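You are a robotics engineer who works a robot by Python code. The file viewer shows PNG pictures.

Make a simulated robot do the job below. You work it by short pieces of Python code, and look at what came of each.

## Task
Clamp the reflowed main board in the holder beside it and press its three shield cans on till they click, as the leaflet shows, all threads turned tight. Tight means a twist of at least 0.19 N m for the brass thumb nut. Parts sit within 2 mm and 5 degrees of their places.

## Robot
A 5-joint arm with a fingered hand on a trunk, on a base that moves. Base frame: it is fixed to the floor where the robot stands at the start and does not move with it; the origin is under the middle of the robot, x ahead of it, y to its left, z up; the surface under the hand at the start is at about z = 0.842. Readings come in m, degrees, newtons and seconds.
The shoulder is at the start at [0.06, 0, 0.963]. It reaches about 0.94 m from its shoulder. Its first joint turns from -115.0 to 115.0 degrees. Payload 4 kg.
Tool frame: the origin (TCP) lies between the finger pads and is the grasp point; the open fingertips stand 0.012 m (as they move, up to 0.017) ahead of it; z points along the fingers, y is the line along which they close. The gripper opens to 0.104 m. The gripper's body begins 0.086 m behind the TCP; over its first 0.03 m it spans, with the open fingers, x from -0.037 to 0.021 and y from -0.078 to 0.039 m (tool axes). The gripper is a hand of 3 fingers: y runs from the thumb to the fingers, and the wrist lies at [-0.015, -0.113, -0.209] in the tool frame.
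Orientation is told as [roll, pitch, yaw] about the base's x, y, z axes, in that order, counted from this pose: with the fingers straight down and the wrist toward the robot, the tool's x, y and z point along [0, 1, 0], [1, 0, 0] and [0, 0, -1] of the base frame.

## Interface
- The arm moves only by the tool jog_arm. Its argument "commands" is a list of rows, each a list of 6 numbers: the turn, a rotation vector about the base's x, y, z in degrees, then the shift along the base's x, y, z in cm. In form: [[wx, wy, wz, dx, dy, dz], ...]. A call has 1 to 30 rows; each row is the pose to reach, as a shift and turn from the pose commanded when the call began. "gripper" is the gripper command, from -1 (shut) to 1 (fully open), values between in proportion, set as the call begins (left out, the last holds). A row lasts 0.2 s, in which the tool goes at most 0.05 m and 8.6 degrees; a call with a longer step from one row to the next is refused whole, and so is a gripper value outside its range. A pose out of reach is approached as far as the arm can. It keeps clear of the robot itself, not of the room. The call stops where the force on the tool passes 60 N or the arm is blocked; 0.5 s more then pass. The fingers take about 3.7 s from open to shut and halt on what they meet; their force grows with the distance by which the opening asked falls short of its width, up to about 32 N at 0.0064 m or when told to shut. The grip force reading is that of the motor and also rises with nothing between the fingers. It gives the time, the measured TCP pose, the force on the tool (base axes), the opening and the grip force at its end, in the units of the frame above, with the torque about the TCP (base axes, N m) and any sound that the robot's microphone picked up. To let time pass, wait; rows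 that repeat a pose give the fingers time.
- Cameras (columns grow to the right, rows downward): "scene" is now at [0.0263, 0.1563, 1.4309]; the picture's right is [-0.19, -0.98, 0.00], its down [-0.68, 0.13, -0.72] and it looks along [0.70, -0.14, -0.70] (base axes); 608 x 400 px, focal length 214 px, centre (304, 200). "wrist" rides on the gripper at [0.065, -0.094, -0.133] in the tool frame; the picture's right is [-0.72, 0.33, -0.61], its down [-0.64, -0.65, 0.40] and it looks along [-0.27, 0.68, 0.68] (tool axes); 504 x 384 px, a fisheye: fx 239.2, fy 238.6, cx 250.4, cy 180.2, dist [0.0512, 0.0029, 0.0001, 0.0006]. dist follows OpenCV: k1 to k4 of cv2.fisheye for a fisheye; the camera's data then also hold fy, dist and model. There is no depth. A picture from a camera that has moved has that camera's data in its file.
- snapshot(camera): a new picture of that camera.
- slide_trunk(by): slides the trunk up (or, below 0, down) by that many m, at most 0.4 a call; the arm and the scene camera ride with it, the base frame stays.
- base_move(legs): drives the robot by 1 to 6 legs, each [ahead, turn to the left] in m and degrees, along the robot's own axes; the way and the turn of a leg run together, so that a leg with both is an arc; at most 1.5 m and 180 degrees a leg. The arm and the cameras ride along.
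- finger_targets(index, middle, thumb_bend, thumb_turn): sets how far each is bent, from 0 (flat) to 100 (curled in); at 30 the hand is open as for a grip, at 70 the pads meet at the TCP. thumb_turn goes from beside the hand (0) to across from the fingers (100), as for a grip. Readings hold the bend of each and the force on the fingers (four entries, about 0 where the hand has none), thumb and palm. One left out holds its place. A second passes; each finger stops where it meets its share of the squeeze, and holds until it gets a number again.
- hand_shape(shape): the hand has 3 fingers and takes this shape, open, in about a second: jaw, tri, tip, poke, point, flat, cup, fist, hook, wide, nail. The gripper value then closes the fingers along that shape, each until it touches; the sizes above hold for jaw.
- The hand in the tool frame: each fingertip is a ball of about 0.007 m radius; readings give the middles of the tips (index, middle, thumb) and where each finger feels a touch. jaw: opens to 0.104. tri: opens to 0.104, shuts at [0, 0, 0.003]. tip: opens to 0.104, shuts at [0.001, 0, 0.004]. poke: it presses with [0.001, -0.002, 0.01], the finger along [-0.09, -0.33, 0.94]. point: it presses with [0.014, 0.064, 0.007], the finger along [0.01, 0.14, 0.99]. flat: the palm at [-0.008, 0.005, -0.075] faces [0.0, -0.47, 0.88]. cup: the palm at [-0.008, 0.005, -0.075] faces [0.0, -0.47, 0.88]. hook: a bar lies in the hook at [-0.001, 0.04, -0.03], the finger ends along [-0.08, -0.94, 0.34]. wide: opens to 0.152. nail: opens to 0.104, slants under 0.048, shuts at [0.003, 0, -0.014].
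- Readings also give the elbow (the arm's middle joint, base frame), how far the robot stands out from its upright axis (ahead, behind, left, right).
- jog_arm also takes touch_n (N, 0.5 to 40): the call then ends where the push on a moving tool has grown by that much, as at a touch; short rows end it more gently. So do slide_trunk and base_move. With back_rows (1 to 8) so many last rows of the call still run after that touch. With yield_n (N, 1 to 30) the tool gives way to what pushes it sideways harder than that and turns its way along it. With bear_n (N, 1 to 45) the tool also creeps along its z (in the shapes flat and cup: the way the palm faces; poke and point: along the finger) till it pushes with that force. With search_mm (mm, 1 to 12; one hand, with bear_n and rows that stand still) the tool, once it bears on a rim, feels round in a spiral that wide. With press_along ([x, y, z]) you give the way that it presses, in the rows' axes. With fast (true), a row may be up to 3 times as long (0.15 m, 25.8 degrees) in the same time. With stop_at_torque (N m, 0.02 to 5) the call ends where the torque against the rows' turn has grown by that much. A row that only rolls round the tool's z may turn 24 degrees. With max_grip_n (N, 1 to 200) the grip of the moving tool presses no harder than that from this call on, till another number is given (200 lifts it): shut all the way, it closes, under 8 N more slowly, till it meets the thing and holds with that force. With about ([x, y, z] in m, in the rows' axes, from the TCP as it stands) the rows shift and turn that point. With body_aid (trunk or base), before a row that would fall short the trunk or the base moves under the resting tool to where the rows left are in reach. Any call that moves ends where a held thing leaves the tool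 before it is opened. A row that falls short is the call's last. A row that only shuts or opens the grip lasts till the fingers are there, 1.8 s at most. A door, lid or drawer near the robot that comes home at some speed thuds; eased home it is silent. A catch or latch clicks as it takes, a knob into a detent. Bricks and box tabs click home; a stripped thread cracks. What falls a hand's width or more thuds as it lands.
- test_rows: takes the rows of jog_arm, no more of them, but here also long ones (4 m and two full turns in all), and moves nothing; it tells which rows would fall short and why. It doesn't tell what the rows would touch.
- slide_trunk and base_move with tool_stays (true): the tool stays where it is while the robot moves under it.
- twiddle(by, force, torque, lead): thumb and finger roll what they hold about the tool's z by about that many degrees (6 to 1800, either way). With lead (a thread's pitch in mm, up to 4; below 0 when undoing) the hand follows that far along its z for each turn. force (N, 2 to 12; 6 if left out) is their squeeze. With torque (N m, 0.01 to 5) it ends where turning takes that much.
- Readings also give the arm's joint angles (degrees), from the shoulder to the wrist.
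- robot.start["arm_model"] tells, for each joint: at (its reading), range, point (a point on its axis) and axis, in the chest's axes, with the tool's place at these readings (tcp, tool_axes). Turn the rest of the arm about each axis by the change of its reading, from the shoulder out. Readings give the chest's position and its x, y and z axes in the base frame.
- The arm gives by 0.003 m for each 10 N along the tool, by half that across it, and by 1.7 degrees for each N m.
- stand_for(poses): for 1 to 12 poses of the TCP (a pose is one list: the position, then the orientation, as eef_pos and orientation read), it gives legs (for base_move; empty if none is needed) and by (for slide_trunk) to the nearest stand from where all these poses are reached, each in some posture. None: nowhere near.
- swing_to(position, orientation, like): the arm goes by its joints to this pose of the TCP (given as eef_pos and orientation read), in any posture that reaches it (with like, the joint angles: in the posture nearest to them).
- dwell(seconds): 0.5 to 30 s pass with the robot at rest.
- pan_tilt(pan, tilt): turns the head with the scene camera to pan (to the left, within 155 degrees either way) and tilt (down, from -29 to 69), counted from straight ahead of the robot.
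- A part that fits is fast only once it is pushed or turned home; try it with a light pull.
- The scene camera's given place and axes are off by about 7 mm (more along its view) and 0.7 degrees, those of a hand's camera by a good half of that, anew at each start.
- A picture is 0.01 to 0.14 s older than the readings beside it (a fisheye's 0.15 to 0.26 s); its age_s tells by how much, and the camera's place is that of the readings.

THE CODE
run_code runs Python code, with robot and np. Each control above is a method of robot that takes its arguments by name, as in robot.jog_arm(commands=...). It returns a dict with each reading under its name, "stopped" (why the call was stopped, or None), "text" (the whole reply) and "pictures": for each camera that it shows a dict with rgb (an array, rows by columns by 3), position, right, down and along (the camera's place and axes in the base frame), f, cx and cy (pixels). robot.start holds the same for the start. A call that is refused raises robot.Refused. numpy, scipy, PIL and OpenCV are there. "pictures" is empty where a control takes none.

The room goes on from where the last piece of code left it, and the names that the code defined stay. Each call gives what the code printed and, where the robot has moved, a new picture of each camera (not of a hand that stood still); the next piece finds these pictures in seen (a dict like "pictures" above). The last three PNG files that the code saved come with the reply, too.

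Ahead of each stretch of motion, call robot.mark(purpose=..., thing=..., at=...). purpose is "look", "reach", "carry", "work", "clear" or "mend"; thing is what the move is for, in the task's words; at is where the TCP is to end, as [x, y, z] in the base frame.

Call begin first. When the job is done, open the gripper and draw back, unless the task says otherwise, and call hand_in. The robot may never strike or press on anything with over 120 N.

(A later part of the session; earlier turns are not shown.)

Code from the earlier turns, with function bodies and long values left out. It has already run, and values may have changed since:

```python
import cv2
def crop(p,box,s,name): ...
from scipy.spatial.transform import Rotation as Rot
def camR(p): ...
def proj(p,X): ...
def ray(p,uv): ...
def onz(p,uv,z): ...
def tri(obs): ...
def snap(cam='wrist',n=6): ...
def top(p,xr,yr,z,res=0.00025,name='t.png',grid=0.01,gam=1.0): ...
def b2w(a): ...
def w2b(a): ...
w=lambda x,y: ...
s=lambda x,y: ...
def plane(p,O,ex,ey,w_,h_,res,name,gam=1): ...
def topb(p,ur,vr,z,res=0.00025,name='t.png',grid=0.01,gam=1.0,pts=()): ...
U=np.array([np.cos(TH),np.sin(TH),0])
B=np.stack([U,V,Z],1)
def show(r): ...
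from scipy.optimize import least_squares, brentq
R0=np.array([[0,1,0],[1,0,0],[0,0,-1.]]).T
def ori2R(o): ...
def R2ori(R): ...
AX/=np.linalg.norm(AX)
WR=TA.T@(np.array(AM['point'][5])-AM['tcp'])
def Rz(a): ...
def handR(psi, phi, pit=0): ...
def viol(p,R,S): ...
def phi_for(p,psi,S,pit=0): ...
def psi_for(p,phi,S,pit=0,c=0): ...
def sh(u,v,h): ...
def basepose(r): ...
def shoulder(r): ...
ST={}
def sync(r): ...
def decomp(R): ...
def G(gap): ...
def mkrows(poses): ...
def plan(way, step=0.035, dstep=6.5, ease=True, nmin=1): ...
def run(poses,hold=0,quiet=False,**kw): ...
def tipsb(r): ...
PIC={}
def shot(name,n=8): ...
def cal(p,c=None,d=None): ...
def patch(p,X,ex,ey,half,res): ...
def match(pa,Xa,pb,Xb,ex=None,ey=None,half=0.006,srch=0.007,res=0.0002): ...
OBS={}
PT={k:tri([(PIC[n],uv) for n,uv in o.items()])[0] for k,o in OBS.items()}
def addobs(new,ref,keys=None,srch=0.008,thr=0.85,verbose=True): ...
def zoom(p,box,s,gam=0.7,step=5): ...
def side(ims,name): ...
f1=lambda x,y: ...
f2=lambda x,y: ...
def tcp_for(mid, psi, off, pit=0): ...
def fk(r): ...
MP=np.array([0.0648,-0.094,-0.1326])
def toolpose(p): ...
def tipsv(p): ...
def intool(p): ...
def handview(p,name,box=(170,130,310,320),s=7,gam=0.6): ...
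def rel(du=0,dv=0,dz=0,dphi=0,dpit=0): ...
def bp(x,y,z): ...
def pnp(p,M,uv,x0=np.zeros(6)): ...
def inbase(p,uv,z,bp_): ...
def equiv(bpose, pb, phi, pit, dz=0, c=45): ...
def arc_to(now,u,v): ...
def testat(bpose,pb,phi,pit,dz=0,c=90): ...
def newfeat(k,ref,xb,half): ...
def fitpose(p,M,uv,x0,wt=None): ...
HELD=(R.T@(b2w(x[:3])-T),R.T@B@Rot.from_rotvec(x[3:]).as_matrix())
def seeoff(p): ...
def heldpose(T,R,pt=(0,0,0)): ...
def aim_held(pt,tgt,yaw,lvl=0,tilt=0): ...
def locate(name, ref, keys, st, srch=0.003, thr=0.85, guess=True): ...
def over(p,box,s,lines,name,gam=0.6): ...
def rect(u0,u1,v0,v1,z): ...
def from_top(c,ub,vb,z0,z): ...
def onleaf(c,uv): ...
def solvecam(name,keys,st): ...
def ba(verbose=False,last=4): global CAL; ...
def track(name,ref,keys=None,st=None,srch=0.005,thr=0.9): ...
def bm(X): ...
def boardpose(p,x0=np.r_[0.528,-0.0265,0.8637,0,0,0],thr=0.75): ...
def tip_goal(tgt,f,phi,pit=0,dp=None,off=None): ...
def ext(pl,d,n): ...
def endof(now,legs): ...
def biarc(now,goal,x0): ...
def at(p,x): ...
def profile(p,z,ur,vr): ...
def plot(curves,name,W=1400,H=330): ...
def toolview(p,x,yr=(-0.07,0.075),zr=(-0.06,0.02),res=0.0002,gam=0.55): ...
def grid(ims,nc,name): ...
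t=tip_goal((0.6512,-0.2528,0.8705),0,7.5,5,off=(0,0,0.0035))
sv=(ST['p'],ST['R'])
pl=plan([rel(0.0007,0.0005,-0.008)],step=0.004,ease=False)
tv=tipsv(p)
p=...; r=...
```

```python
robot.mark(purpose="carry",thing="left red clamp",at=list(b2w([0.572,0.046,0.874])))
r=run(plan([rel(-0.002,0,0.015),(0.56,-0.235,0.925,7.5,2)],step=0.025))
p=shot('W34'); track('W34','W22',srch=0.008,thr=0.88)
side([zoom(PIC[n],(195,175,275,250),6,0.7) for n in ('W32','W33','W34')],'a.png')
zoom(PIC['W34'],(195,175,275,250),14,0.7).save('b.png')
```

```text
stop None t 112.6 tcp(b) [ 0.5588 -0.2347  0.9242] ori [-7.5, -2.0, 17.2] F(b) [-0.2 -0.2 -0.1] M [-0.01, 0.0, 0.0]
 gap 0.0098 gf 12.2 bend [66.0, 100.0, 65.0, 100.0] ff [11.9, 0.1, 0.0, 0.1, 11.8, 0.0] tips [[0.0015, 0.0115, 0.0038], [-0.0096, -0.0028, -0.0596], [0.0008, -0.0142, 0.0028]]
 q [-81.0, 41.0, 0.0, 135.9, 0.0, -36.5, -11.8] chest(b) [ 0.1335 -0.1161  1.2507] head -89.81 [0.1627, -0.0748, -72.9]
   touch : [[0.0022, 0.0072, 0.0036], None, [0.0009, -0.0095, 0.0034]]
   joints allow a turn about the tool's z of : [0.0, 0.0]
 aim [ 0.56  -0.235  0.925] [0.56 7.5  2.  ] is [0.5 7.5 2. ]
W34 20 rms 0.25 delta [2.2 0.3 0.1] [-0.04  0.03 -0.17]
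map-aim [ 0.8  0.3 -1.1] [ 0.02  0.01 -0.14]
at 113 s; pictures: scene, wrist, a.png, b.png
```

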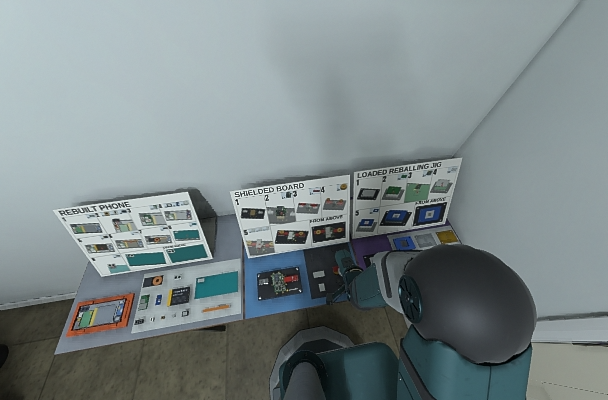

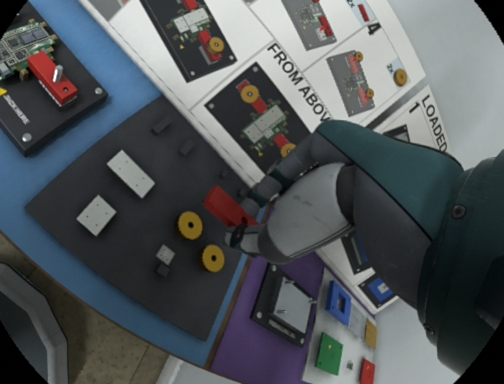

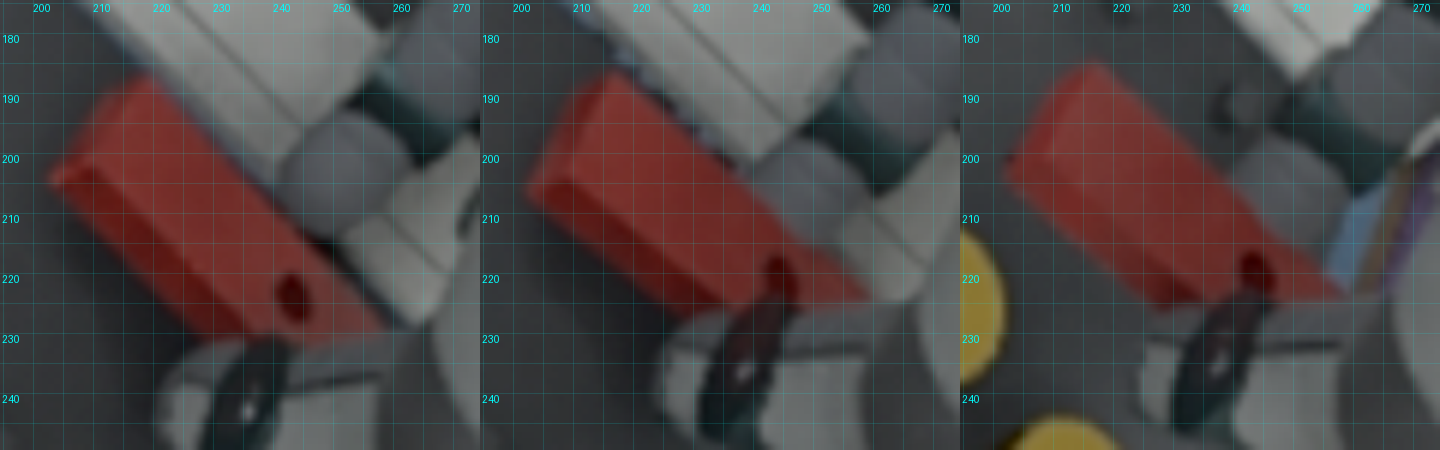

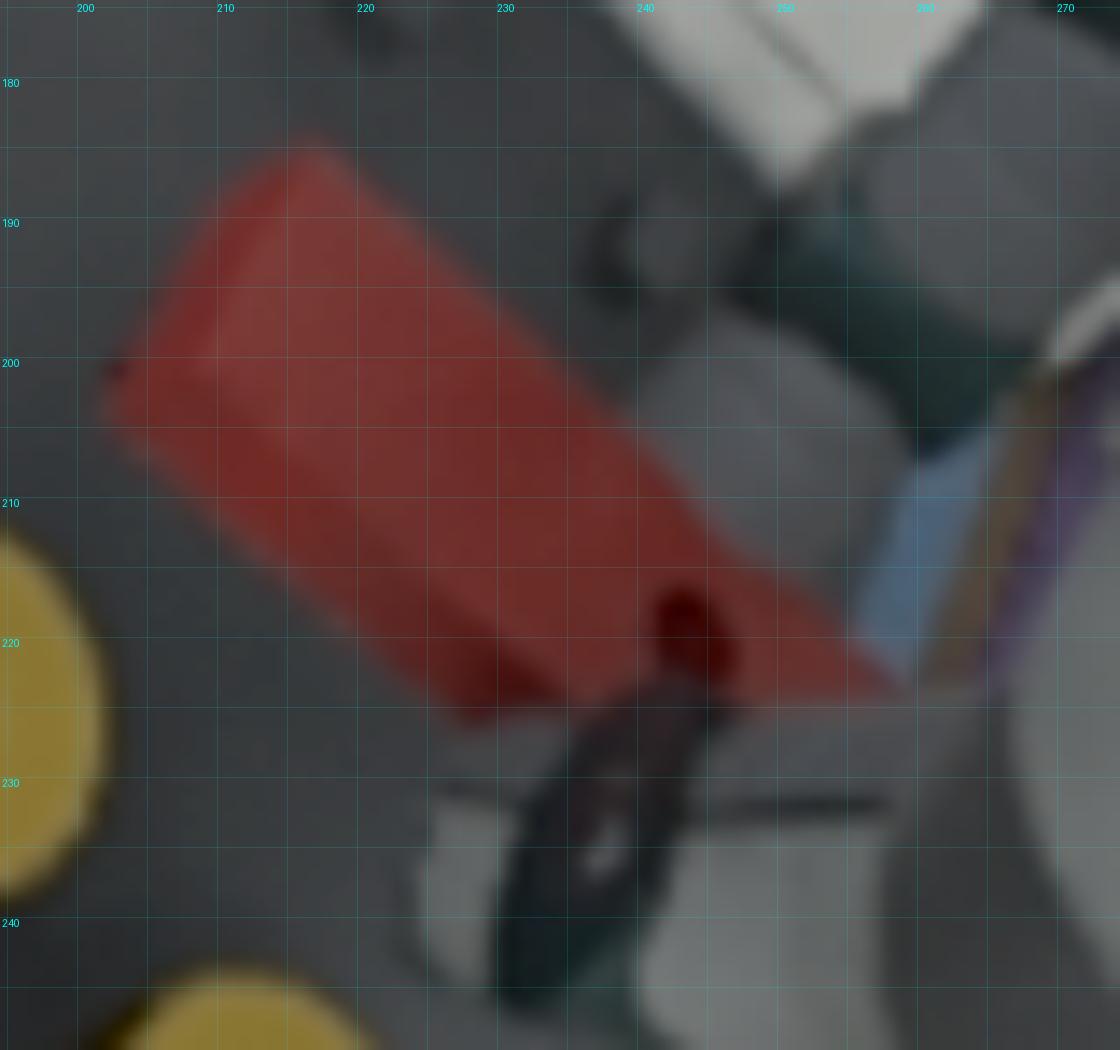

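```python
def faces_box(x0,x1,y0,y1,z0,z1):
    P_=lambda *a:np.array(a,float)
    return [(P_((x0,y0,z1),(x1,y0,z1),(x1,y1,z1),(x0,y1,z1)),(0,0,1)),(P_((x0,y0,z0),(x1,y0,z0),(x1,y0,z1),(x0,y0,z1)),(0,-1,0)),(P_((x0,y1,z0),(x1,y1,z0),(x1,y1,z1),(x0,y1,z1)),(0,1,0)),(P_((x0,y0,z0),(x0,y1,z0),(x0,y1,z1),(x0,y0,z1)),(-1,0,0)),(P_((x1,y0,z0),(x1,y1,z0),(x1,y1,z1),(x1,y0,z1)),(1,0,0))]
def disc(x,y,z,r_): a=np.linspace(0,6.283,24,endpoint=False); return (np.c_[x+r_*np.cos(a),y+r_*np.sin(a),np.full(24,z)],(0,0,1))
def dens(Pg,n=4): return np.concatenate([np.linspace(a,b,n,endpoint=False) for a,b in zip(Pg,np.roll(Pg,-1,0))]) if len(Pg)<10 else Pg
def layers(c,faces,o,Rm,box,ss=8):
    W_,H_=(box[2]-box[0])*ss,(box[3]-box[1])*ss; out=[]
    for Pg,n in faces:
        X=dens(Pg)@Rm.T+o; m=np.zeros((H_,W_),np.uint8)
        if (Rm@np.array(n))@(c['position']-X.mean(0))>0:
            uv=((proj(c,X)+.5-box[:2])*ss-.5); cv2.fillPoly(m,[np.round(uv*16).astype(np.int32)],255,cv2.LINE_AA,4)
        m=m.astype(np.float32)/255; out=[q*(1-m) for q in out]+[m]
    return [cv2.resize(q,(W_//ss,H_//ss),interpolation=cv2.INTER_AREA) for q in out]
def rfit(p,model,x0,free,box,excl=(),sig=0.85,margin=3,prior=None,name=None,c=None):
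    # model(x) -> faces, origin, axes (world)
    c=c or cal(p); img=cv2.cvtColor(p['rgbf'][box[1]:box[3],box[0]:box[2]]/255,cv2.COLOR_RGB2YCrCb)*255
    yy,xx=np.mgrid[0:img.shape[0],0:img.shape[1]]; xn,yn=xx/xx.max()-.5,yy/yy.max()-.5; x=np.array(x0,float); steps=np.array(list(free.values())); ix=list(free)
    for it in range(2):
        mask=cv2.dilate((sum(layers(c,*model(x),box))>0.3).astype(np.uint8),cv2.getStructuringElement(cv2.MORPH_ELLIPSE,(2*margin+1,)*2))
        for e in excl: cv2.fillPoly(mask,[(np.array(e)-box[:2]).astype(np.int32)],0)
        mask=mask>0
        def res(d,full=False):
            y=x.copy(); y[ix]+=d*steps; Ls=layers(c,*model(y),box); Ls=[l for l in Ls if l.sum()>0.5]; Ls.append(1-sum(Ls)); out=[]; syn=[]
            for ch,sg in ((0,sig),(1,sig*1.5),(2,sig*1.5)):
                cols=[]
                for l in Ls:
                    b=cv2.GaussianBlur(l,(0,0),sg); cols+= [b[mask]]+([(b*xn)[mask],(b*yn)[mask]] if l.sum()>60 else [])
                cols+=[(b*xn*xn)[mask],(b*yn*yn)[mask],(b*xn*yn)[mask]]
                A=np.stack(cols,1); t=img[...,ch][mask]; k=np.linalg.solve(A.T@A+1e-4*np.eye(A.shape[1]),A.T@t); out.append(A@k-t); syn.append(A@k)
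            if full: return syn
            e=np.concatenate(out)/4
            return np.r_[e,prior(y)] if prior else e
        jac=lambda d:np.stack([(res(d+e)-res(d-e))/2 for e in np.eye(len(ix))],1)
        so=least_squares(res,np.zeros(len(ix)),jac=jac,loss='soft_l1',f_scale=1,max_nfev=15); x_=x.copy(); x_[ix]+=so.x*steps
        if it==1: syn=res(so.x,True)
        x=x_
    sd=np.sqrt(np.diag(np.linalg.pinv(so.jac.T@so.jac)))*steps; print('rms',(4*np.sqrt((so.fun**2).mean())).round(2),'x',x,'sd',sd)
    if name:
        S_=img.copy()*0+[0,128,128]; S_[mask]=np.stack(syn,1); S_=np.clip(cv2.cvtColor((S_/255).astype(np.float32),cv2.COLOR_YCrCb2RGB)*255,0,255).astype(np.uint8); q=dict(rgb=p['rgb'].copy()); q['rgb'][box[1]:box[3],box[0]:box[2]]=S_
        s_=max(4,700//(box[2]-box[0])); side([zoom(p,box,s_),zoom(q,box,s_)],name)
    return x
def EU(a): return B@Rot.from_euler('xyz',a,degrees=True).as_matrix()
def clampm(x): return faces_box(-x[6],x[6],-0.0186,x[7],-x[8],0)+[disc(0,0,0,0.0031),disc(0,-0.013,0,0.0019)],b2w(x[:3]),EU(x[3:6])
mm=0.00015
xa=rfit(PIC['W19'],clampm,[0.6115,-0.2547,0.8596,0,0,0,0.0081,0.0326,0.0075],{0:mm,1:mm,5:.4,6:mm,7:mm,8:mm},(185,190,260,245),excl=[[(214,240),(226,232),(262,228),(262,250),(214,250)]],name='a.png')
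xb=rfit(PIC['W32'],clampm,np.r_[0.651,-0.2537,0.8596,0,0,-4.5,xa[6:]],{0:mm,1:mm,2:mm,3:.4,4:.4,5:.4},(195,180,260,240),excl=[[(218,232),(226,228),(262,226),(262,250),(214,250)],[(215,180),(221,187),(238,203),(262,230),(262,180)]])
T,R=toolpose(PIC['W33']); h0=R.T@(b2w([0.653,-0.2528,0.8596])-T); h0=at(PIC['W34'],h0)
EX=[[(220,229),(228,224),(240,221),(262,221),(262,250),(214,250)],[(235,203),(243,214),(250,218),(262,226),(262,180),(240,180)]]
xc=rfit(PIC['W34'],clampm,np.r_[h0,0,3,3,xa[6:]],{0:mm,1:mm,2:mm,3:.4,4:.4,5:.4},(195,178,260,235),excl=EX,name='b.png')
print(h0,tipsv(PIC['W34']))
```

```text
rms 1.18 x [ 0.6114 -0.2545  0.8596  0.      0.      0.3171  0.0083  0.0318  0.0064] sd [0.     0.0001 0.1054 0.     0.0001 0.0003]
rms 1.98 x [ 0.6506 -0.2536  0.8598 -1.5049  0.9736 -4.0546  0.0083  0.0318  0.0064] sd [0.0003 0.0002 0.0003 0.4139 0.3058 0.3632]
rms 1.2 x [ 0.5625 -0.235   0.9223 -2.1644  2.3731  1.7408  0.0083  0.0318  0.0064] sd [0.0003 0.0002 0.0004 0.6648 0.5971 0.5807]
[ 0.5621 -0.2354  0.9229] [[ 0.5724 -0.2336  0.9203]
 [ 0.5559 -0.2365  0.9841]
 [ 0.5467 -0.2343  0.9205]]
at 113 s; pictures: a.png, b.png
```

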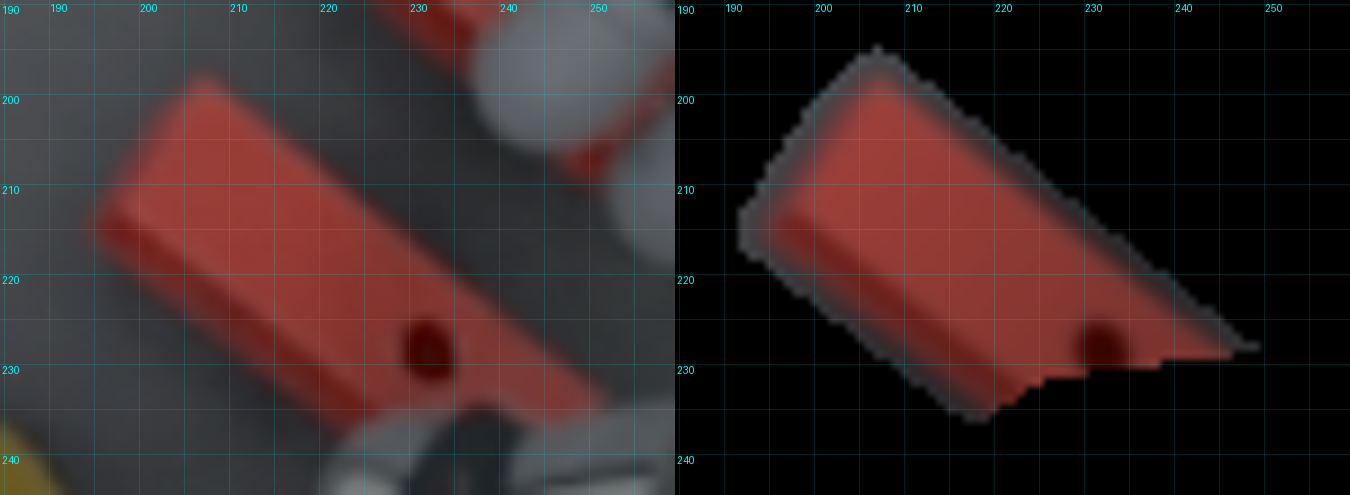

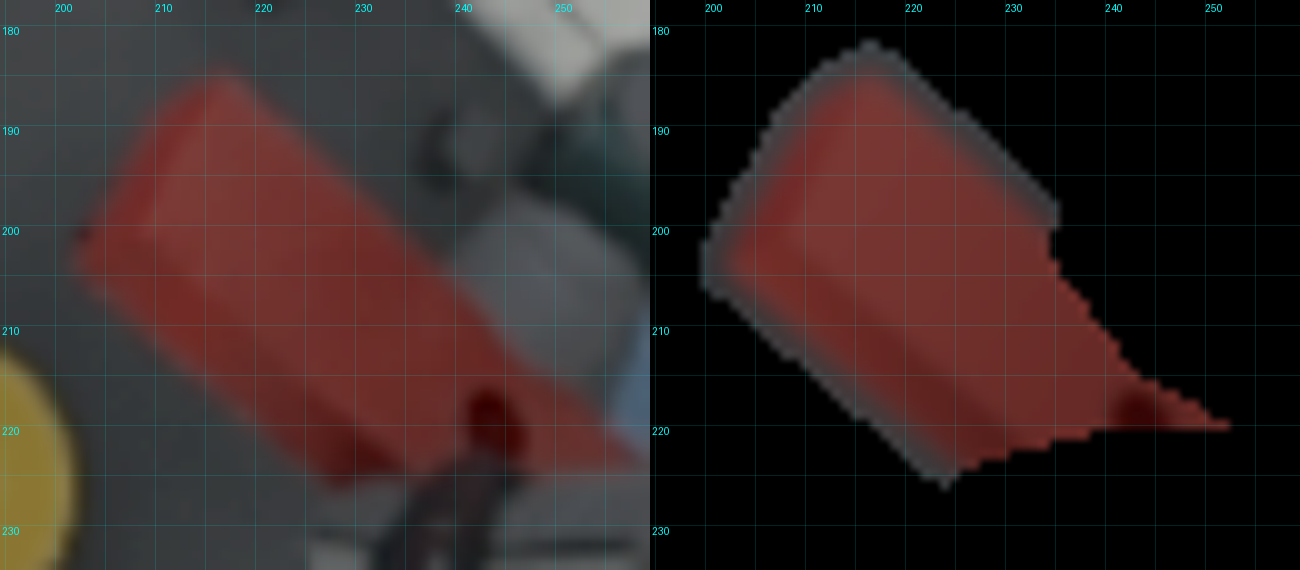

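```python
def setheld(p,o,ang):
    global HELD
    T,R=toolpose(p); HELD=(R.T@(b2w(o)-T),R.T@EU(ang))
setheld(PIC['W34'],xc[:3],[-1.2,1.7,2.2])
X,e=tri([(cal(PIC[n]),uv) for n,uv in [('W14',(226.0,177.5)),('W23',(129.5,136.5)),('W26',(151,111.5))]]); print(w2b(X),e)
side([zoom(PIC['W14'],(200,160,240,200),9),zoom(PIC['W23'],(100,125,140,165),9),zoom(PIC['W26'],(120,100,160,140),9),zoom(PIC['W27'],(85,142,125,182),9)],'a.png')
A0=R0@AX
def aer(A,E,rho): return Rz(A)@Rot.from_euler('y',E,degrees=True).as_matrix()@Rot.from_rotvec(A0*rho,degrees=True).as_matrix()@R0
def az_for(p,E,rho,S):
    d=p-S; off=(aer(0,E,rho)@WR)[1]; return np.degrees(np.arctan2(d[1],d[0])+np.arcsin(off/np.hypot(d[0],d[1])))
def to_er(p,R,S,x0): return least_squares(lambda x:Rot.from_matrix(aer(az_for(p,*x,S),*x)@R.T).as_rotvec(),x0).x
def plan_er(pe,Re,x0,x1,n):
    a=to_er(ST['p'],ST['R'],ST['S'],x0); b=to_er(pe,Re,ST['S'],x1); print(a,b); wts=np.r_[0.5,np.ones(n-3),0.7,0.3]; out=[]
    for t in np.cumsum(wts)/wts.sum():
        p=ST['p']+(pe-ST['p'])*t; x=a+(b-a)*t; out.append((p,aer(az_for(p,*x,ST['S']),*x)))
    return out
now=basepose(ST['r'])
L=brentq(lambda L:psi_for(b2w([0.573,0.049,0.875]),6.8,sh(*endof(now,[[L,0]])),3.7,180)-178.3,-0.5,0); print(L,endof(now,[[L,0]]))
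pe=b2w([0.572,0.049+L,0.915]); Re=handR(psi_for(pe,6.8,ST['S'],3.7,180),6.8,3.7)
pl=plan_er(pe,Re,[0,-12],[76,169],26)
print(robot.test_rows(commands=mkrows(pl))['text'])
for p_,R_ in pl[::3]+[pl[-1]]: print(w2b(p_+R_@MP).round(3),w2b(p_+R_@WR).round(3),heldpose(p_,R_,(0,0.032,-0.007))[0].round(3))
```

```text
[0.5688 0.0453 0.8875] [array([1.1, 0.3]), array([-1. ,  1.3]), array([ 0.2, -0. ])]
-0.3110871963064437 [  0.1324   0.1949 -89.8125]
[ -2.6183 -11.8104] [ 78.187 169.661]
would fall short: row 25 (row 25: the arm can't take that pose from this posture; short by 0.002 m and 356.0 degrees; another posture of the arm reaches the last pose; with body_aid the robot looks for a place from which the rows are in reach)
fingertips at the last pose, as now bent (base frame): [[0.612, -0.091, 0.911], [0.628, -0.083, 0.974], [0.636, -0.084, 0.911]]
[ 0.469 -0.155  1.05 ] [ 0.445 -0.227  1.133] [ 0.562 -0.204  0.917]
[ 0.517 -0.167  1.077] [ 0.475 -0.245  1.146] [ 0.574 -0.209  0.922]
[ 0.564 -0.192  1.09 ] [ 0.502 -0.262  1.152] [ 0.586 -0.219  0.924]
[ 0.605 -0.225  1.09 ] [ 0.528 -0.275  1.155] [ 0.595 -0.233  0.921]
[ 0.635 -0.261  1.08 ] [ 0.554 -0.284  1.155] [ 0.599 -0.249  0.915]
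[ 0.653 -0.293  1.066] [ 0.584 -0.288  1.154] [ 0.596 -0.264  0.908]
[ 0.663 -0.319  1.05 ] [ 0.619 -0.288  1.149] [ 0.59  -0.277  0.903]
[ 0.668 -0.337  1.039] [ 0.657 -0.283  1.137] [ 0.58  -0.287  0.902]
[ 0.671 -0.345  1.033] [ 0.694 -0.277  1.119] [ 0.571 -0.293  0.905]
[ 0.671 -0.345  1.033] [ 0.698 -0.276  1.117] [ 0.57  -0.294  0.906]
at 113 s; pictures: scene, wrist, a.png
```

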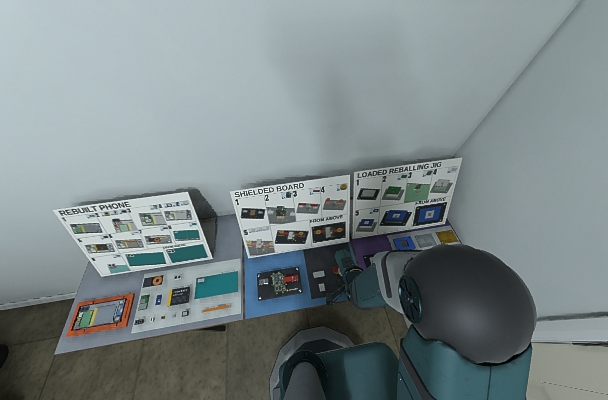

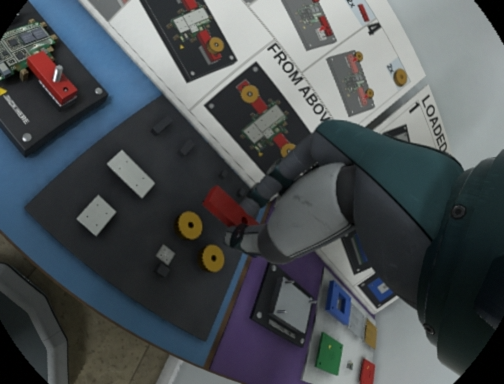

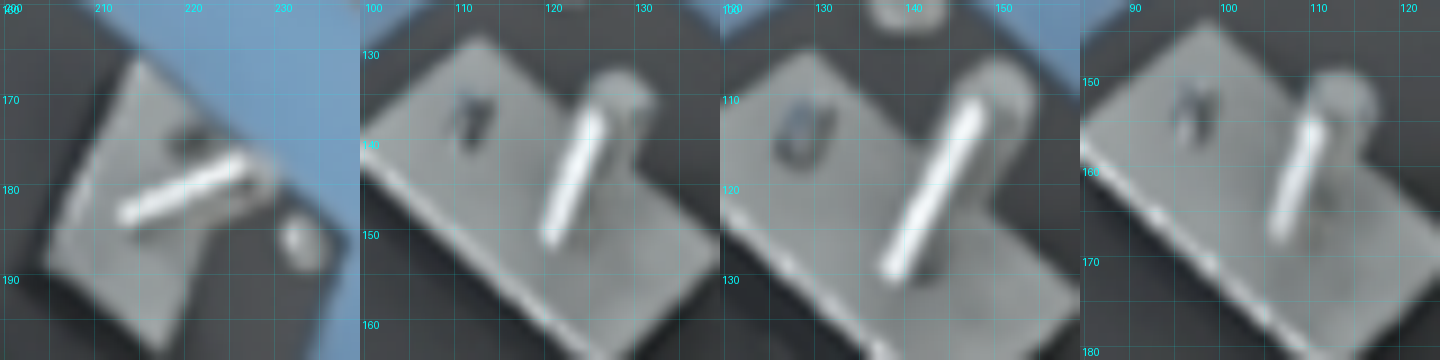

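```python
X,e=tri([(cal(PIC[n]),uv) for n,uv in [('W14',(227,178.3)),('W23',(128.7,135.8)),('W26',(150.5,109.7)),('W27',(113.6,152.5))]]); STUDL=w2b(X); print(STUDL,e)
def mkrows(poses):
    out=[]; last=np.zeros(3)
    for p,R in poses:
        w_=Rot.from_matrix(R@ST['R'].T).as_rotvec(degrees=True); n=np.linalg.norm(w_)
        if n>90 and np.linalg.norm(w_*(1-360/n)-last)<np.linalg.norm(w_-last): w_=w_*(1-360/n)
        last=w_; out.append(list(map(float,np.r_[w_,(p-ST['p'])*100])))
    return out
tx=robot.test_rows(commands=mkrows(pl))['text']; print(tx)
if tx.startswith('every'):
    r=run(pl)
    if not r['stopped']:
        r=robot.base_move(legs=[[float(L)+0.002,0]]); sync(r); show(r); print(decomp(ST['R']))
        p=shot('W35')
        topb(cal(p),(0.48,0.64),(-0.10,0.10),0.8554,0.00015,'b.png',0.01,0.7,pts=[w2b(PT[k]) for k in ('scrFR','scrNR','tri','jack','here','scrNL','scrFL')])
        side([zoom(PIC[n],(185,165,275,260),8,0.7) for n in ('W34','W35')],'a.png')
```

```text
[0.5711 0.047  0.8856] [array([1. , 0.2]), array([-0.5,  0.2]), array([-0.1,  0.3]), array([-0.2,  0.7])]
every row is in reach
fingertips at the last pose, as now bent (base frame): [[0.612, -0.091, 0.911], [0.628, -0.083, 0.974], [0.636, -0.084, 0.911]]
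Traceback (most recent call last):
  File "code66", line 12, in <module>
    r=run(pl)
  File "code11", line 29, in run
    r=robot.jog_arm(commands=mkrows(poses),**kw)
Refused: row 2 steps farther than a row can; nothing moved
at 113 s; pictures: scene, wrist
```

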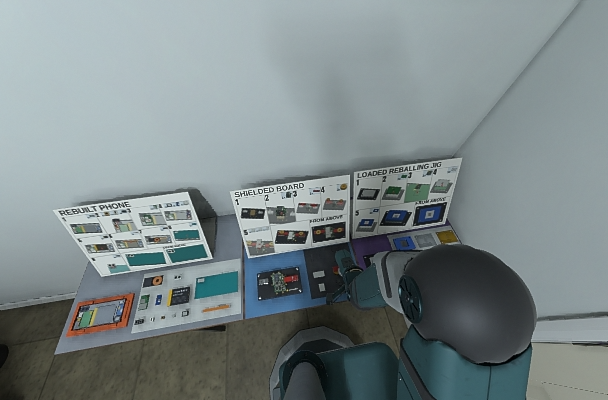

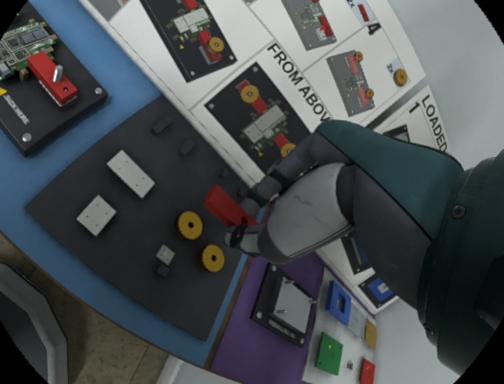

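```python
pl=plan_er(pe,Re,[0,-12],[76,169],30); rw=np.array(mkrows(pl)); print(np.linalg.norm(np.diff(rw[:,:3],axis=0),axis=1).max())
r=run(pl)
if not r['stopped']:
    r=robot.base_move(legs=[[float(L)+0.002,0]]); sync(r); show(r); print(decomp(ST['R']))
    p=shot('W35')
    topb(cal(p),(0.48,0.64),(-0.10,0.10),0.8554,0.00015,'b.png',0.01,0.7,pts=[w2b(PT[k]) for k in ('scrFR','scrNR','tri','jack','here','scrNL','scrFL')])
    side([zoom(PIC[n],(185,165,275,260),8,0.7) for n in ('W34','W35')],'a.png')
```

```text
[ -2.6183 -11.8104] [ 78.187 169.661]
8.628038158172808
stop None t 119.0 tcp(b) [ 0.5709 -0.2613  0.9148] ori [-6.7, -3.9, -165.1] F(b) [-0.  -0.8 -0.2] M [0.01, -0.01, 0.0]
 gap 0.0089 gf 11.8 bend [65.0, 100.0, 66.0, 100.0] ff [11.5, 0.1, 0.0, 0.1, 11.5, 0.1] tips [[0.0008, 0.0119, 0.0051], [-0.0086, -0.0013, -0.0581], [0.0018, -0.013, 0.0028]]
 q [-79.8, 63.5, 0.0, 77.5, 0.0, 80.3, 169.8] chest(b) [ 0.1337 -0.1162  1.2507] head -89.81 [0.1627, -0.0748, -72.9]
   touch : [[0.0008, 0.0079, 0.0046], None, [0.0024, -0.0081, 0.0029]]
   joints allow a turn about the tool's z of : [0.0, 0.0]
 aim [ 0.572  -0.2621  0.915 ] [178.26   6.8    3.7 ] is [178.2   6.7   3.9]
stop None t 121.2 tcp(b) [0.5702 0.0483 0.9132] ori [-6.9, -3.8, -164.9] F(b) [ 0.7 -0.1 -0.2] M [0.05, 0.03, -0.03]
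 gap 0.009 gf 11.8 bend [65.0, 100.0, 66.0, 100.0] ff [12.0, 0.0, 0.0, 0.0, 12.0, 0.0] tips [[0.0008, 0.0119, 0.0051], [-0.0086, -0.0013, -0.0581], [0.0018, -0.013, 0.0028]]
 q [-79.8, 63.4, 0.0, 77.6, 0.0, 80.3, 169.6] chest(b) [0.1334 0.1937 1.2498] head -89.75 [0.0742, 0.224, -73.0]
   touch : [[0.0017, 0.0083, 0.0036], None, [0.0012, -0.0085, 0.0031]]
(np.float64(178.40000000000003), np.float64(6.900000000000003), np.float64(3.7999999999999927))
at 121 s; pictures: scene, wrist, b.png, a.png
```

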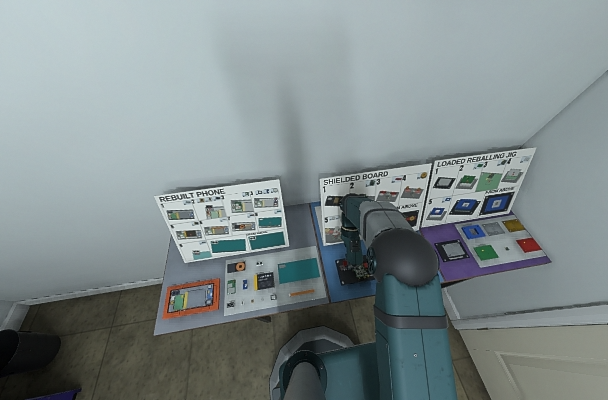

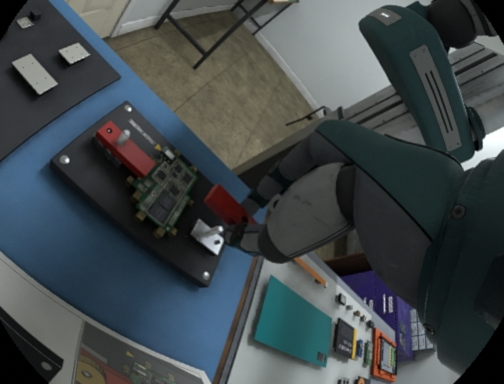

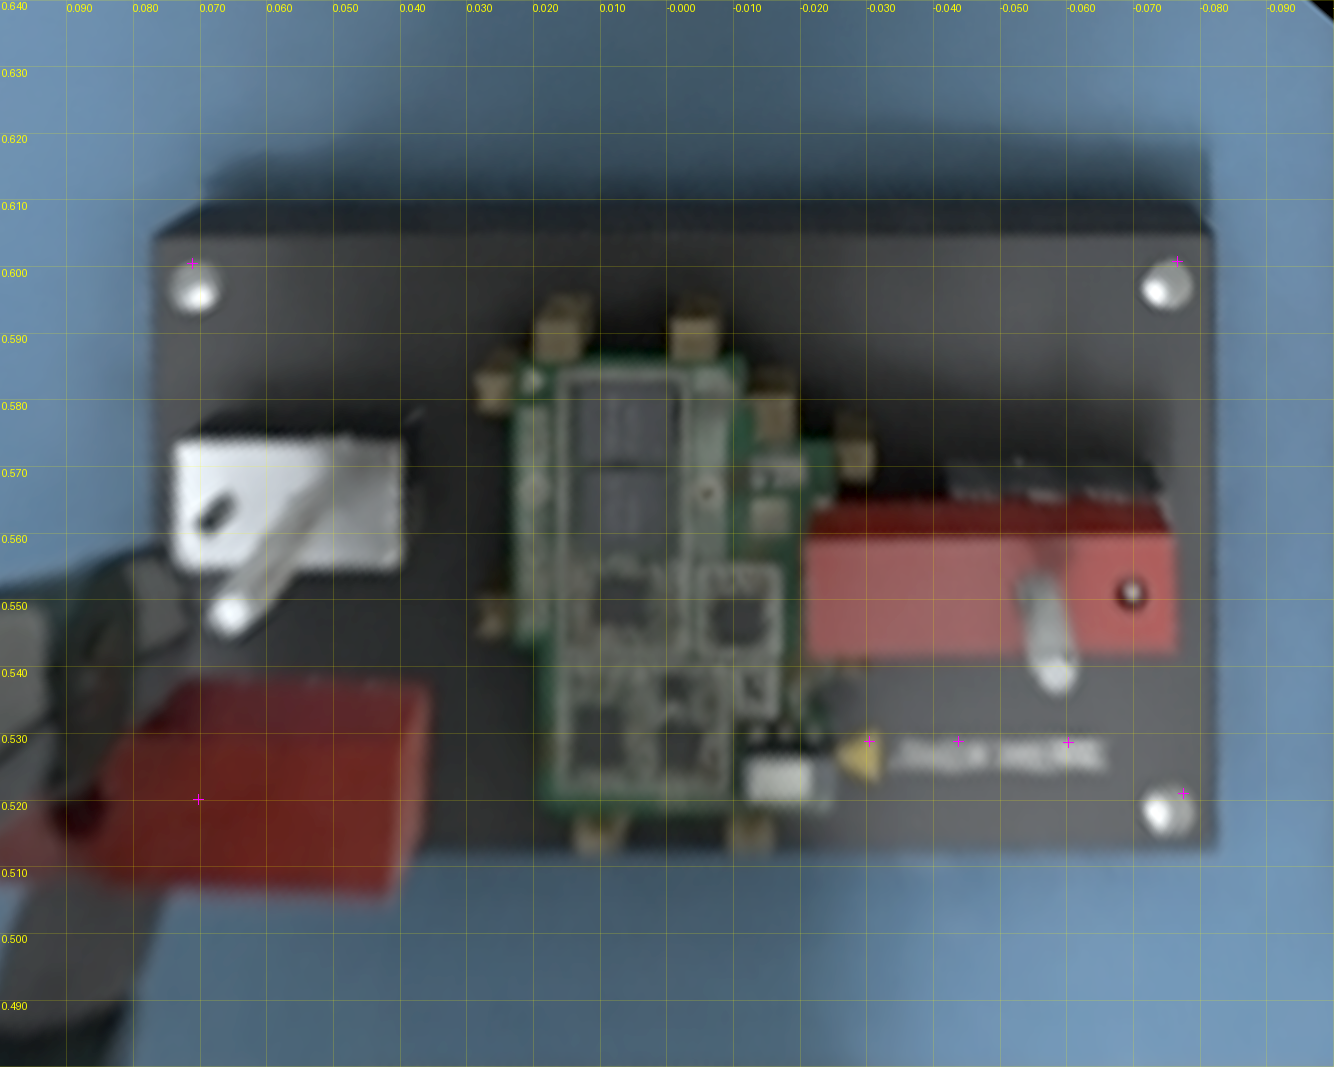

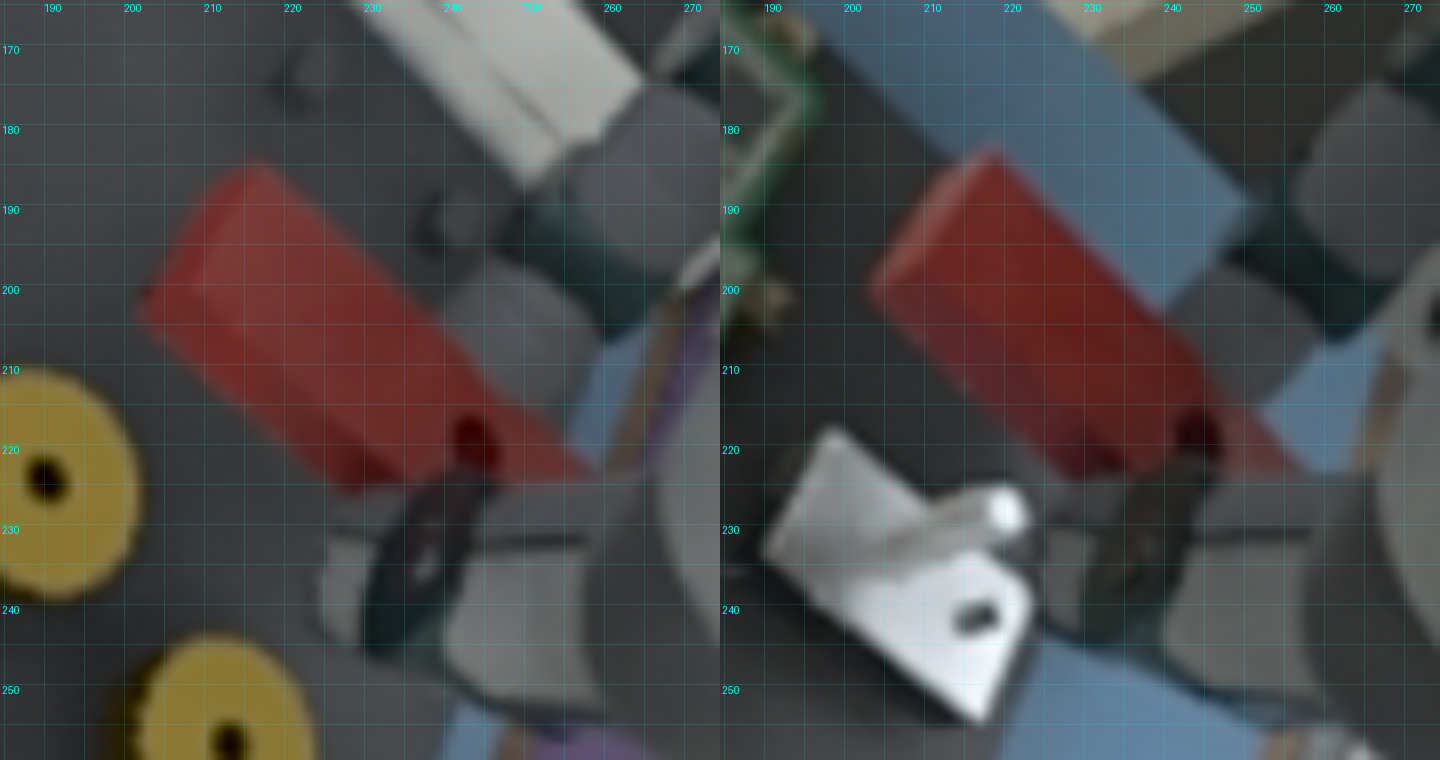

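```python
p=PIC['W35']; p['delta']=np.r_[b2w([0.0028,-0.001,0]),0,0,0]; p['st']=6
addobs('W35','W10',keys=['scrFR','tri','jack','here','blkL1','blkL2','scrFL','l22'],srch=0.004,thr=0.8)
addobs('W35','W1',keys=['scrNR','matNL','med','bigL','bigR','small'],srch=0.005,thr=0.8)
addobs('W35','W0',keys=['l21','l23','l20'],srch=0.005,thr=0.85)
c0=cal(p,None,np.zeros(6))
for k,(u_,v_) in {'scrFL':(0.5970,0.0708),'scrFR':(0.5973,-0.0751),'scrNR':(0.5183,-0.0753)}.items(): OBS[k]['W35']=proj(c0,b2w([u_,v_,0.8554]))
ks,e=solvecam('W35',list(OBS),6); print(dict(zip(ks,e.round(1))))
side([topb(cal(PIC[n]),(0.50,0.62),(-0.09,0.09),0.8554,0.00023,None,0.01,0.7,pts=[w2b(PT[k]) for k in ('scrFR','scrNR','tri','jack','here','scrNL','scrFL')]) for n in ('W27','W35')],'a.png')
```

```text
scrFR 0.85 [-0.1  1.4  0. ] | tri 0.84 [0.4 0.4 0. ] | jack 0.91 [0.4 0.7 0. ] | here 0.93 [0.5 0.9 0. ] | blkL1 0.96 [ 1.1 -0.4  0. ] | blkL2 0.98 [ 0.  -0.6  0. ] | scrFL 0.77 [0.2 0.  0. ] | l22 0.68 [-1.8 -0.5 -3.2] | 
scrNR 0.84 [0.5 1.2 0. ] | matNL 0.98 [0.1 1.2 0. ] | med 0.99 [0.7 2.2 0. ] | bigL 0.97 [-0.   1.9  0. ] | bigR 0.98 [0.  2.2 0. ] | small 0.97 [-0.6  3.5  0. ] | 
l21 0.79 [ 0.1 -0.4  0.2] | 
{'scrFR': array([0.1, 0.3]), 'scrNR': array([-0.4,  0. ]), 'tri': array([-0., -0.]), 'jack': array([-0.1, -0.2]), 'here': array([ 0. , -0.2]), 'matNL': array([-0.1,  0.4]), 'med': array([ 0.2, -0.1]), 'bigL': array([ 0.2, -0. ]), 'bigR': array([ 0.4, -0. ]), 'small': array([-0.6, -0.1]), 'blkL1': array([ 0.2, -0.8]), 'blkL2': array([-0.1,  0. ]), 'scrFL': array([-0. ,  0.7])}
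at 121 s; pictures: a.png
```

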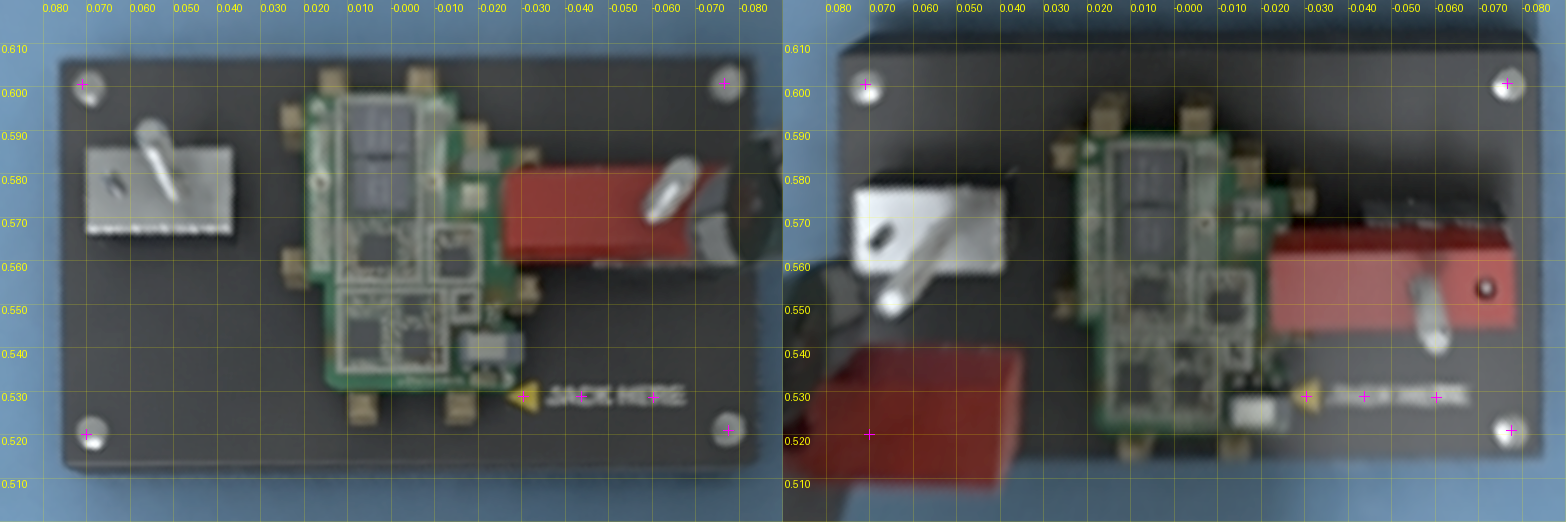

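```python
p=PIC['W35']; seeoff(p); print('stud',w2b(onz(cal(p),(219.8,228.5),0.8852)),'pin',w2b(onz(cal(p),(217.5,241.3),0.8708)))
o,a=heldpose(*toolpose(p)); print(o,a)
EX=[[(200,232),(212,226),(222,222),(228,223),(240,220),(262,220),(262,250),(200,250)],[(235,201),(243,212),(250,216),(262,225),(262,180),(240,180)],[(190,214),(200,215),(212,226),(190,240)],[(205,178),(214,186),(209,191),(200,185)]]
xd=rfit(p,clampm,np.r_[o,a,xa[6:]],{0:mm,1:mm,2:mm,3:.4,4:.4,5:.4},(195,176,260,235),excl=EX,name='b.png',prior=lambda y:[(y[2]-o[2])/0.0002,(y[4]-a[1]-0.7)/0.5])
```

```text
map-aim [ 4.9 -0.5  2.5] [-0.22 -0.18  0.04]
stud [0.5722 0.0484 0.8852] pin [0.5741 0.0594 0.8708]
[0.5734 0.0482 0.9141] [  -0.4481    0.0565 -179.7471]
rms 1.68 x [   0.5729    0.0482    0.914     0.0433    1.6332 -182.5221    0.0083    0.0318    0.0064] sd [0.0002 0.0001 0.0001 0.3005 0.4175 0.2248]
at 121 s; pictures: b.png
```

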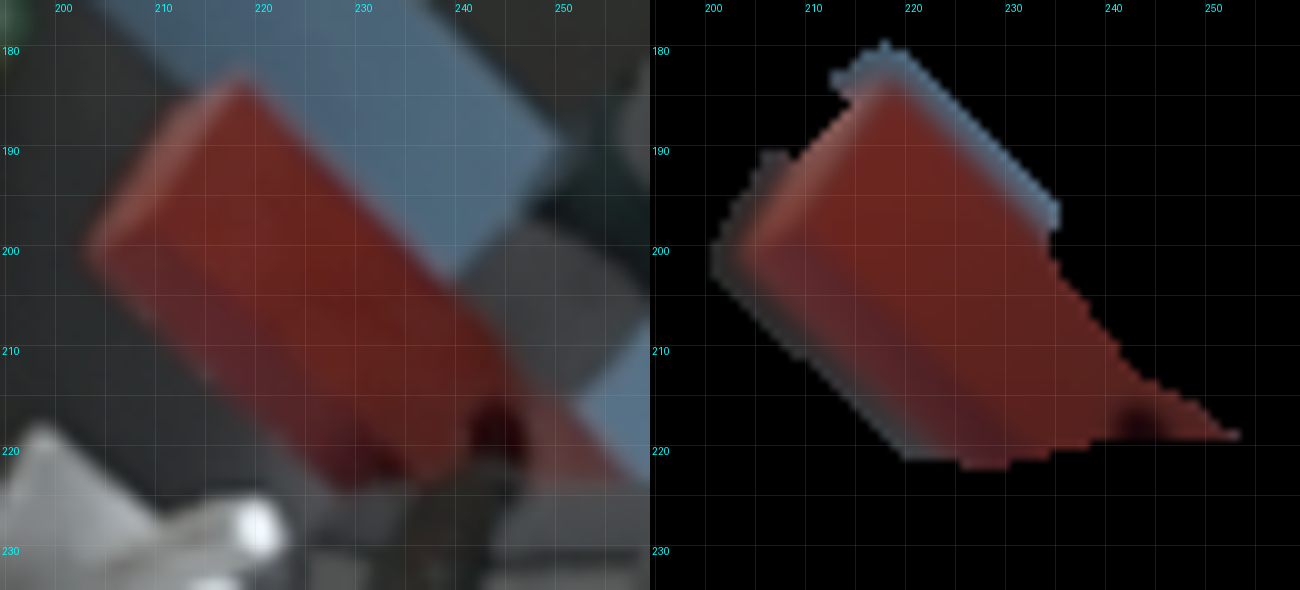

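```python
setheld(p,xd[:3],[0.3,1.0,-182.2])
r=run(plan([rel(-0.0011,-0.0004,-0.0185,0,0.8)],step=0.008),quiet=True)
p=shot('W36'); track('W36','W35',srch=0.005,thr=0.88); o,a=heldpose(*toolpose(p)); print(o,a)
topb(cal(p),(0.545,0.60),(0.005,0.08),o[2],0.00007,'a.png',0.005,0.7,pts=[o,(0.5718,0.0478)])
```

```text
W36 13 rms 0.41 delta [ 1.9 -4.6  1.8] [-0.09 -0.2   0.11]
map-aim [ 4.1 -2.9  2.9] [-0.08 -0.45  0.31]
[0.571  0.0453 0.896 ] [  0.1564   0.4587 177.8425]
at 122 s; pictures: scene, wrist, a.png
```

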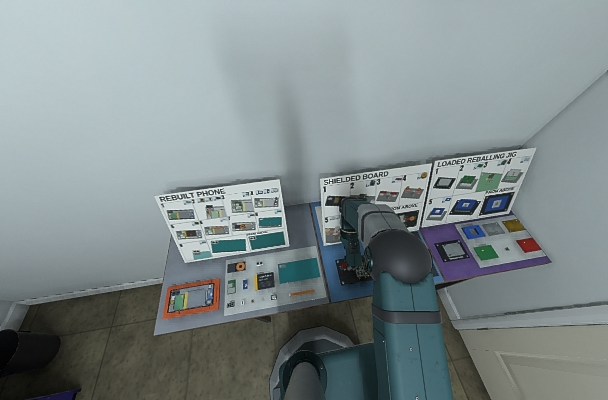

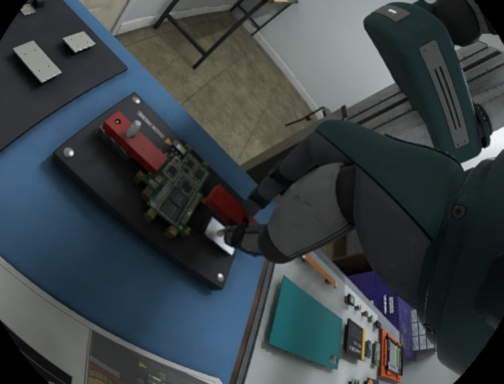

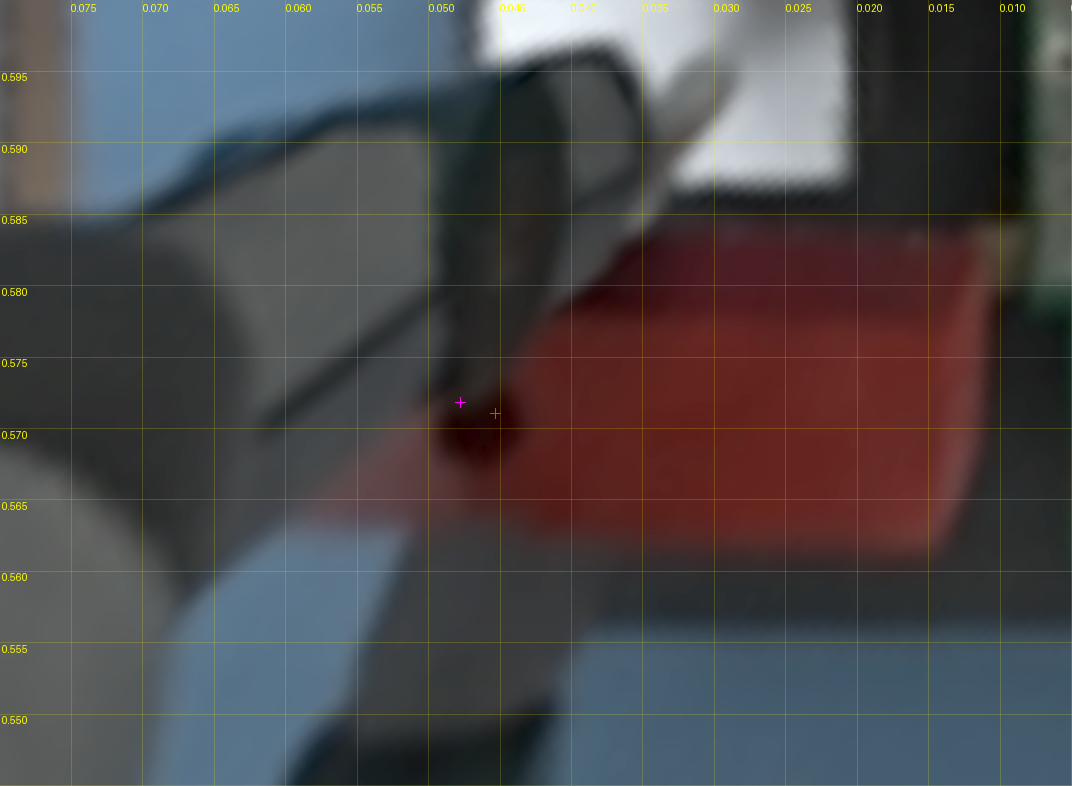

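```python
setheld(p,(0.5704,0.0462,o[2]),a)
pl=plan([rel(0.0014,0.0015,-0.001)],ease=False)
pl=ext(ext(pl,(0,0,-0.001),7),(0,0,-0.0015),12)
r=run(pl,touch_n=3.5)
p=shot('W37'); track('W37','W36',srch=0.005,thr=0.88); o,a=heldpose(*toolpose(p)); print(o,a)
topb(cal(p),(0.545,0.60),(0.005,0.08),o[2],0.00007,'a.png',0.005,0.7,pts=[o,(0.5718,0.0478)])
```

```text
(synced)
stop stopped in row 6: the force on the tool changed by as much as was asked; the commanded pose now lies on the row's line, as far along as the tool got t 124.2 tcp(b) [0.5699 0.0497 0.8923] ori [-7.0, -4.3, -164.8] F(b) [-2.   1.7 -0.3] M [0.04, 0.03, -0.01]
 gap 0.0084 gf 11.9 bend [64.0, 100.0, 66.0, 100.0] ff [12.2, 0.0, 0.0, 0.0, 11.0, 0.1] tips [[0.0008, 0.0119, 0.0051], [-0.0086, -0.0013, -0.0581], [-0.0005, -0.0132, 0.0023]]
 q [-79.9, 66.9, 0.0, 75.1, 0.0, 79.8, 169.7] chest(b) [0.1338 0.1939 1.2508] head -89.75 [0.0742, 0.2239, -72.9]
   touch : [[0.0006, 0.0086, 0.0048], None, [0.0, -0.0074, 0.0025]]
   joints allow a turn about the tool's z of : [0.0, 0.0]
   stopped in row 6 : the force on the tool changed by as much as was asked; the commanded pose now lies on the row's line, as far along as the tool got
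 aim [0.5705 0.0494 0.8687] [178.38   6.9    4.6 ] is [178.5   7.    4.3]
W37 12 rms 0.38 delta [ 3.3 -3.2  0.3] [-0.02 -0.46  0.18]
map-aim [ 5.  -3.7  0.3] [-0.29 -0.28  0.07]
[0.5721 0.0473 0.8909] [  0.2649   0.598  177.926 ]
at 124 s; pictures: scene, wrist, a.png
```

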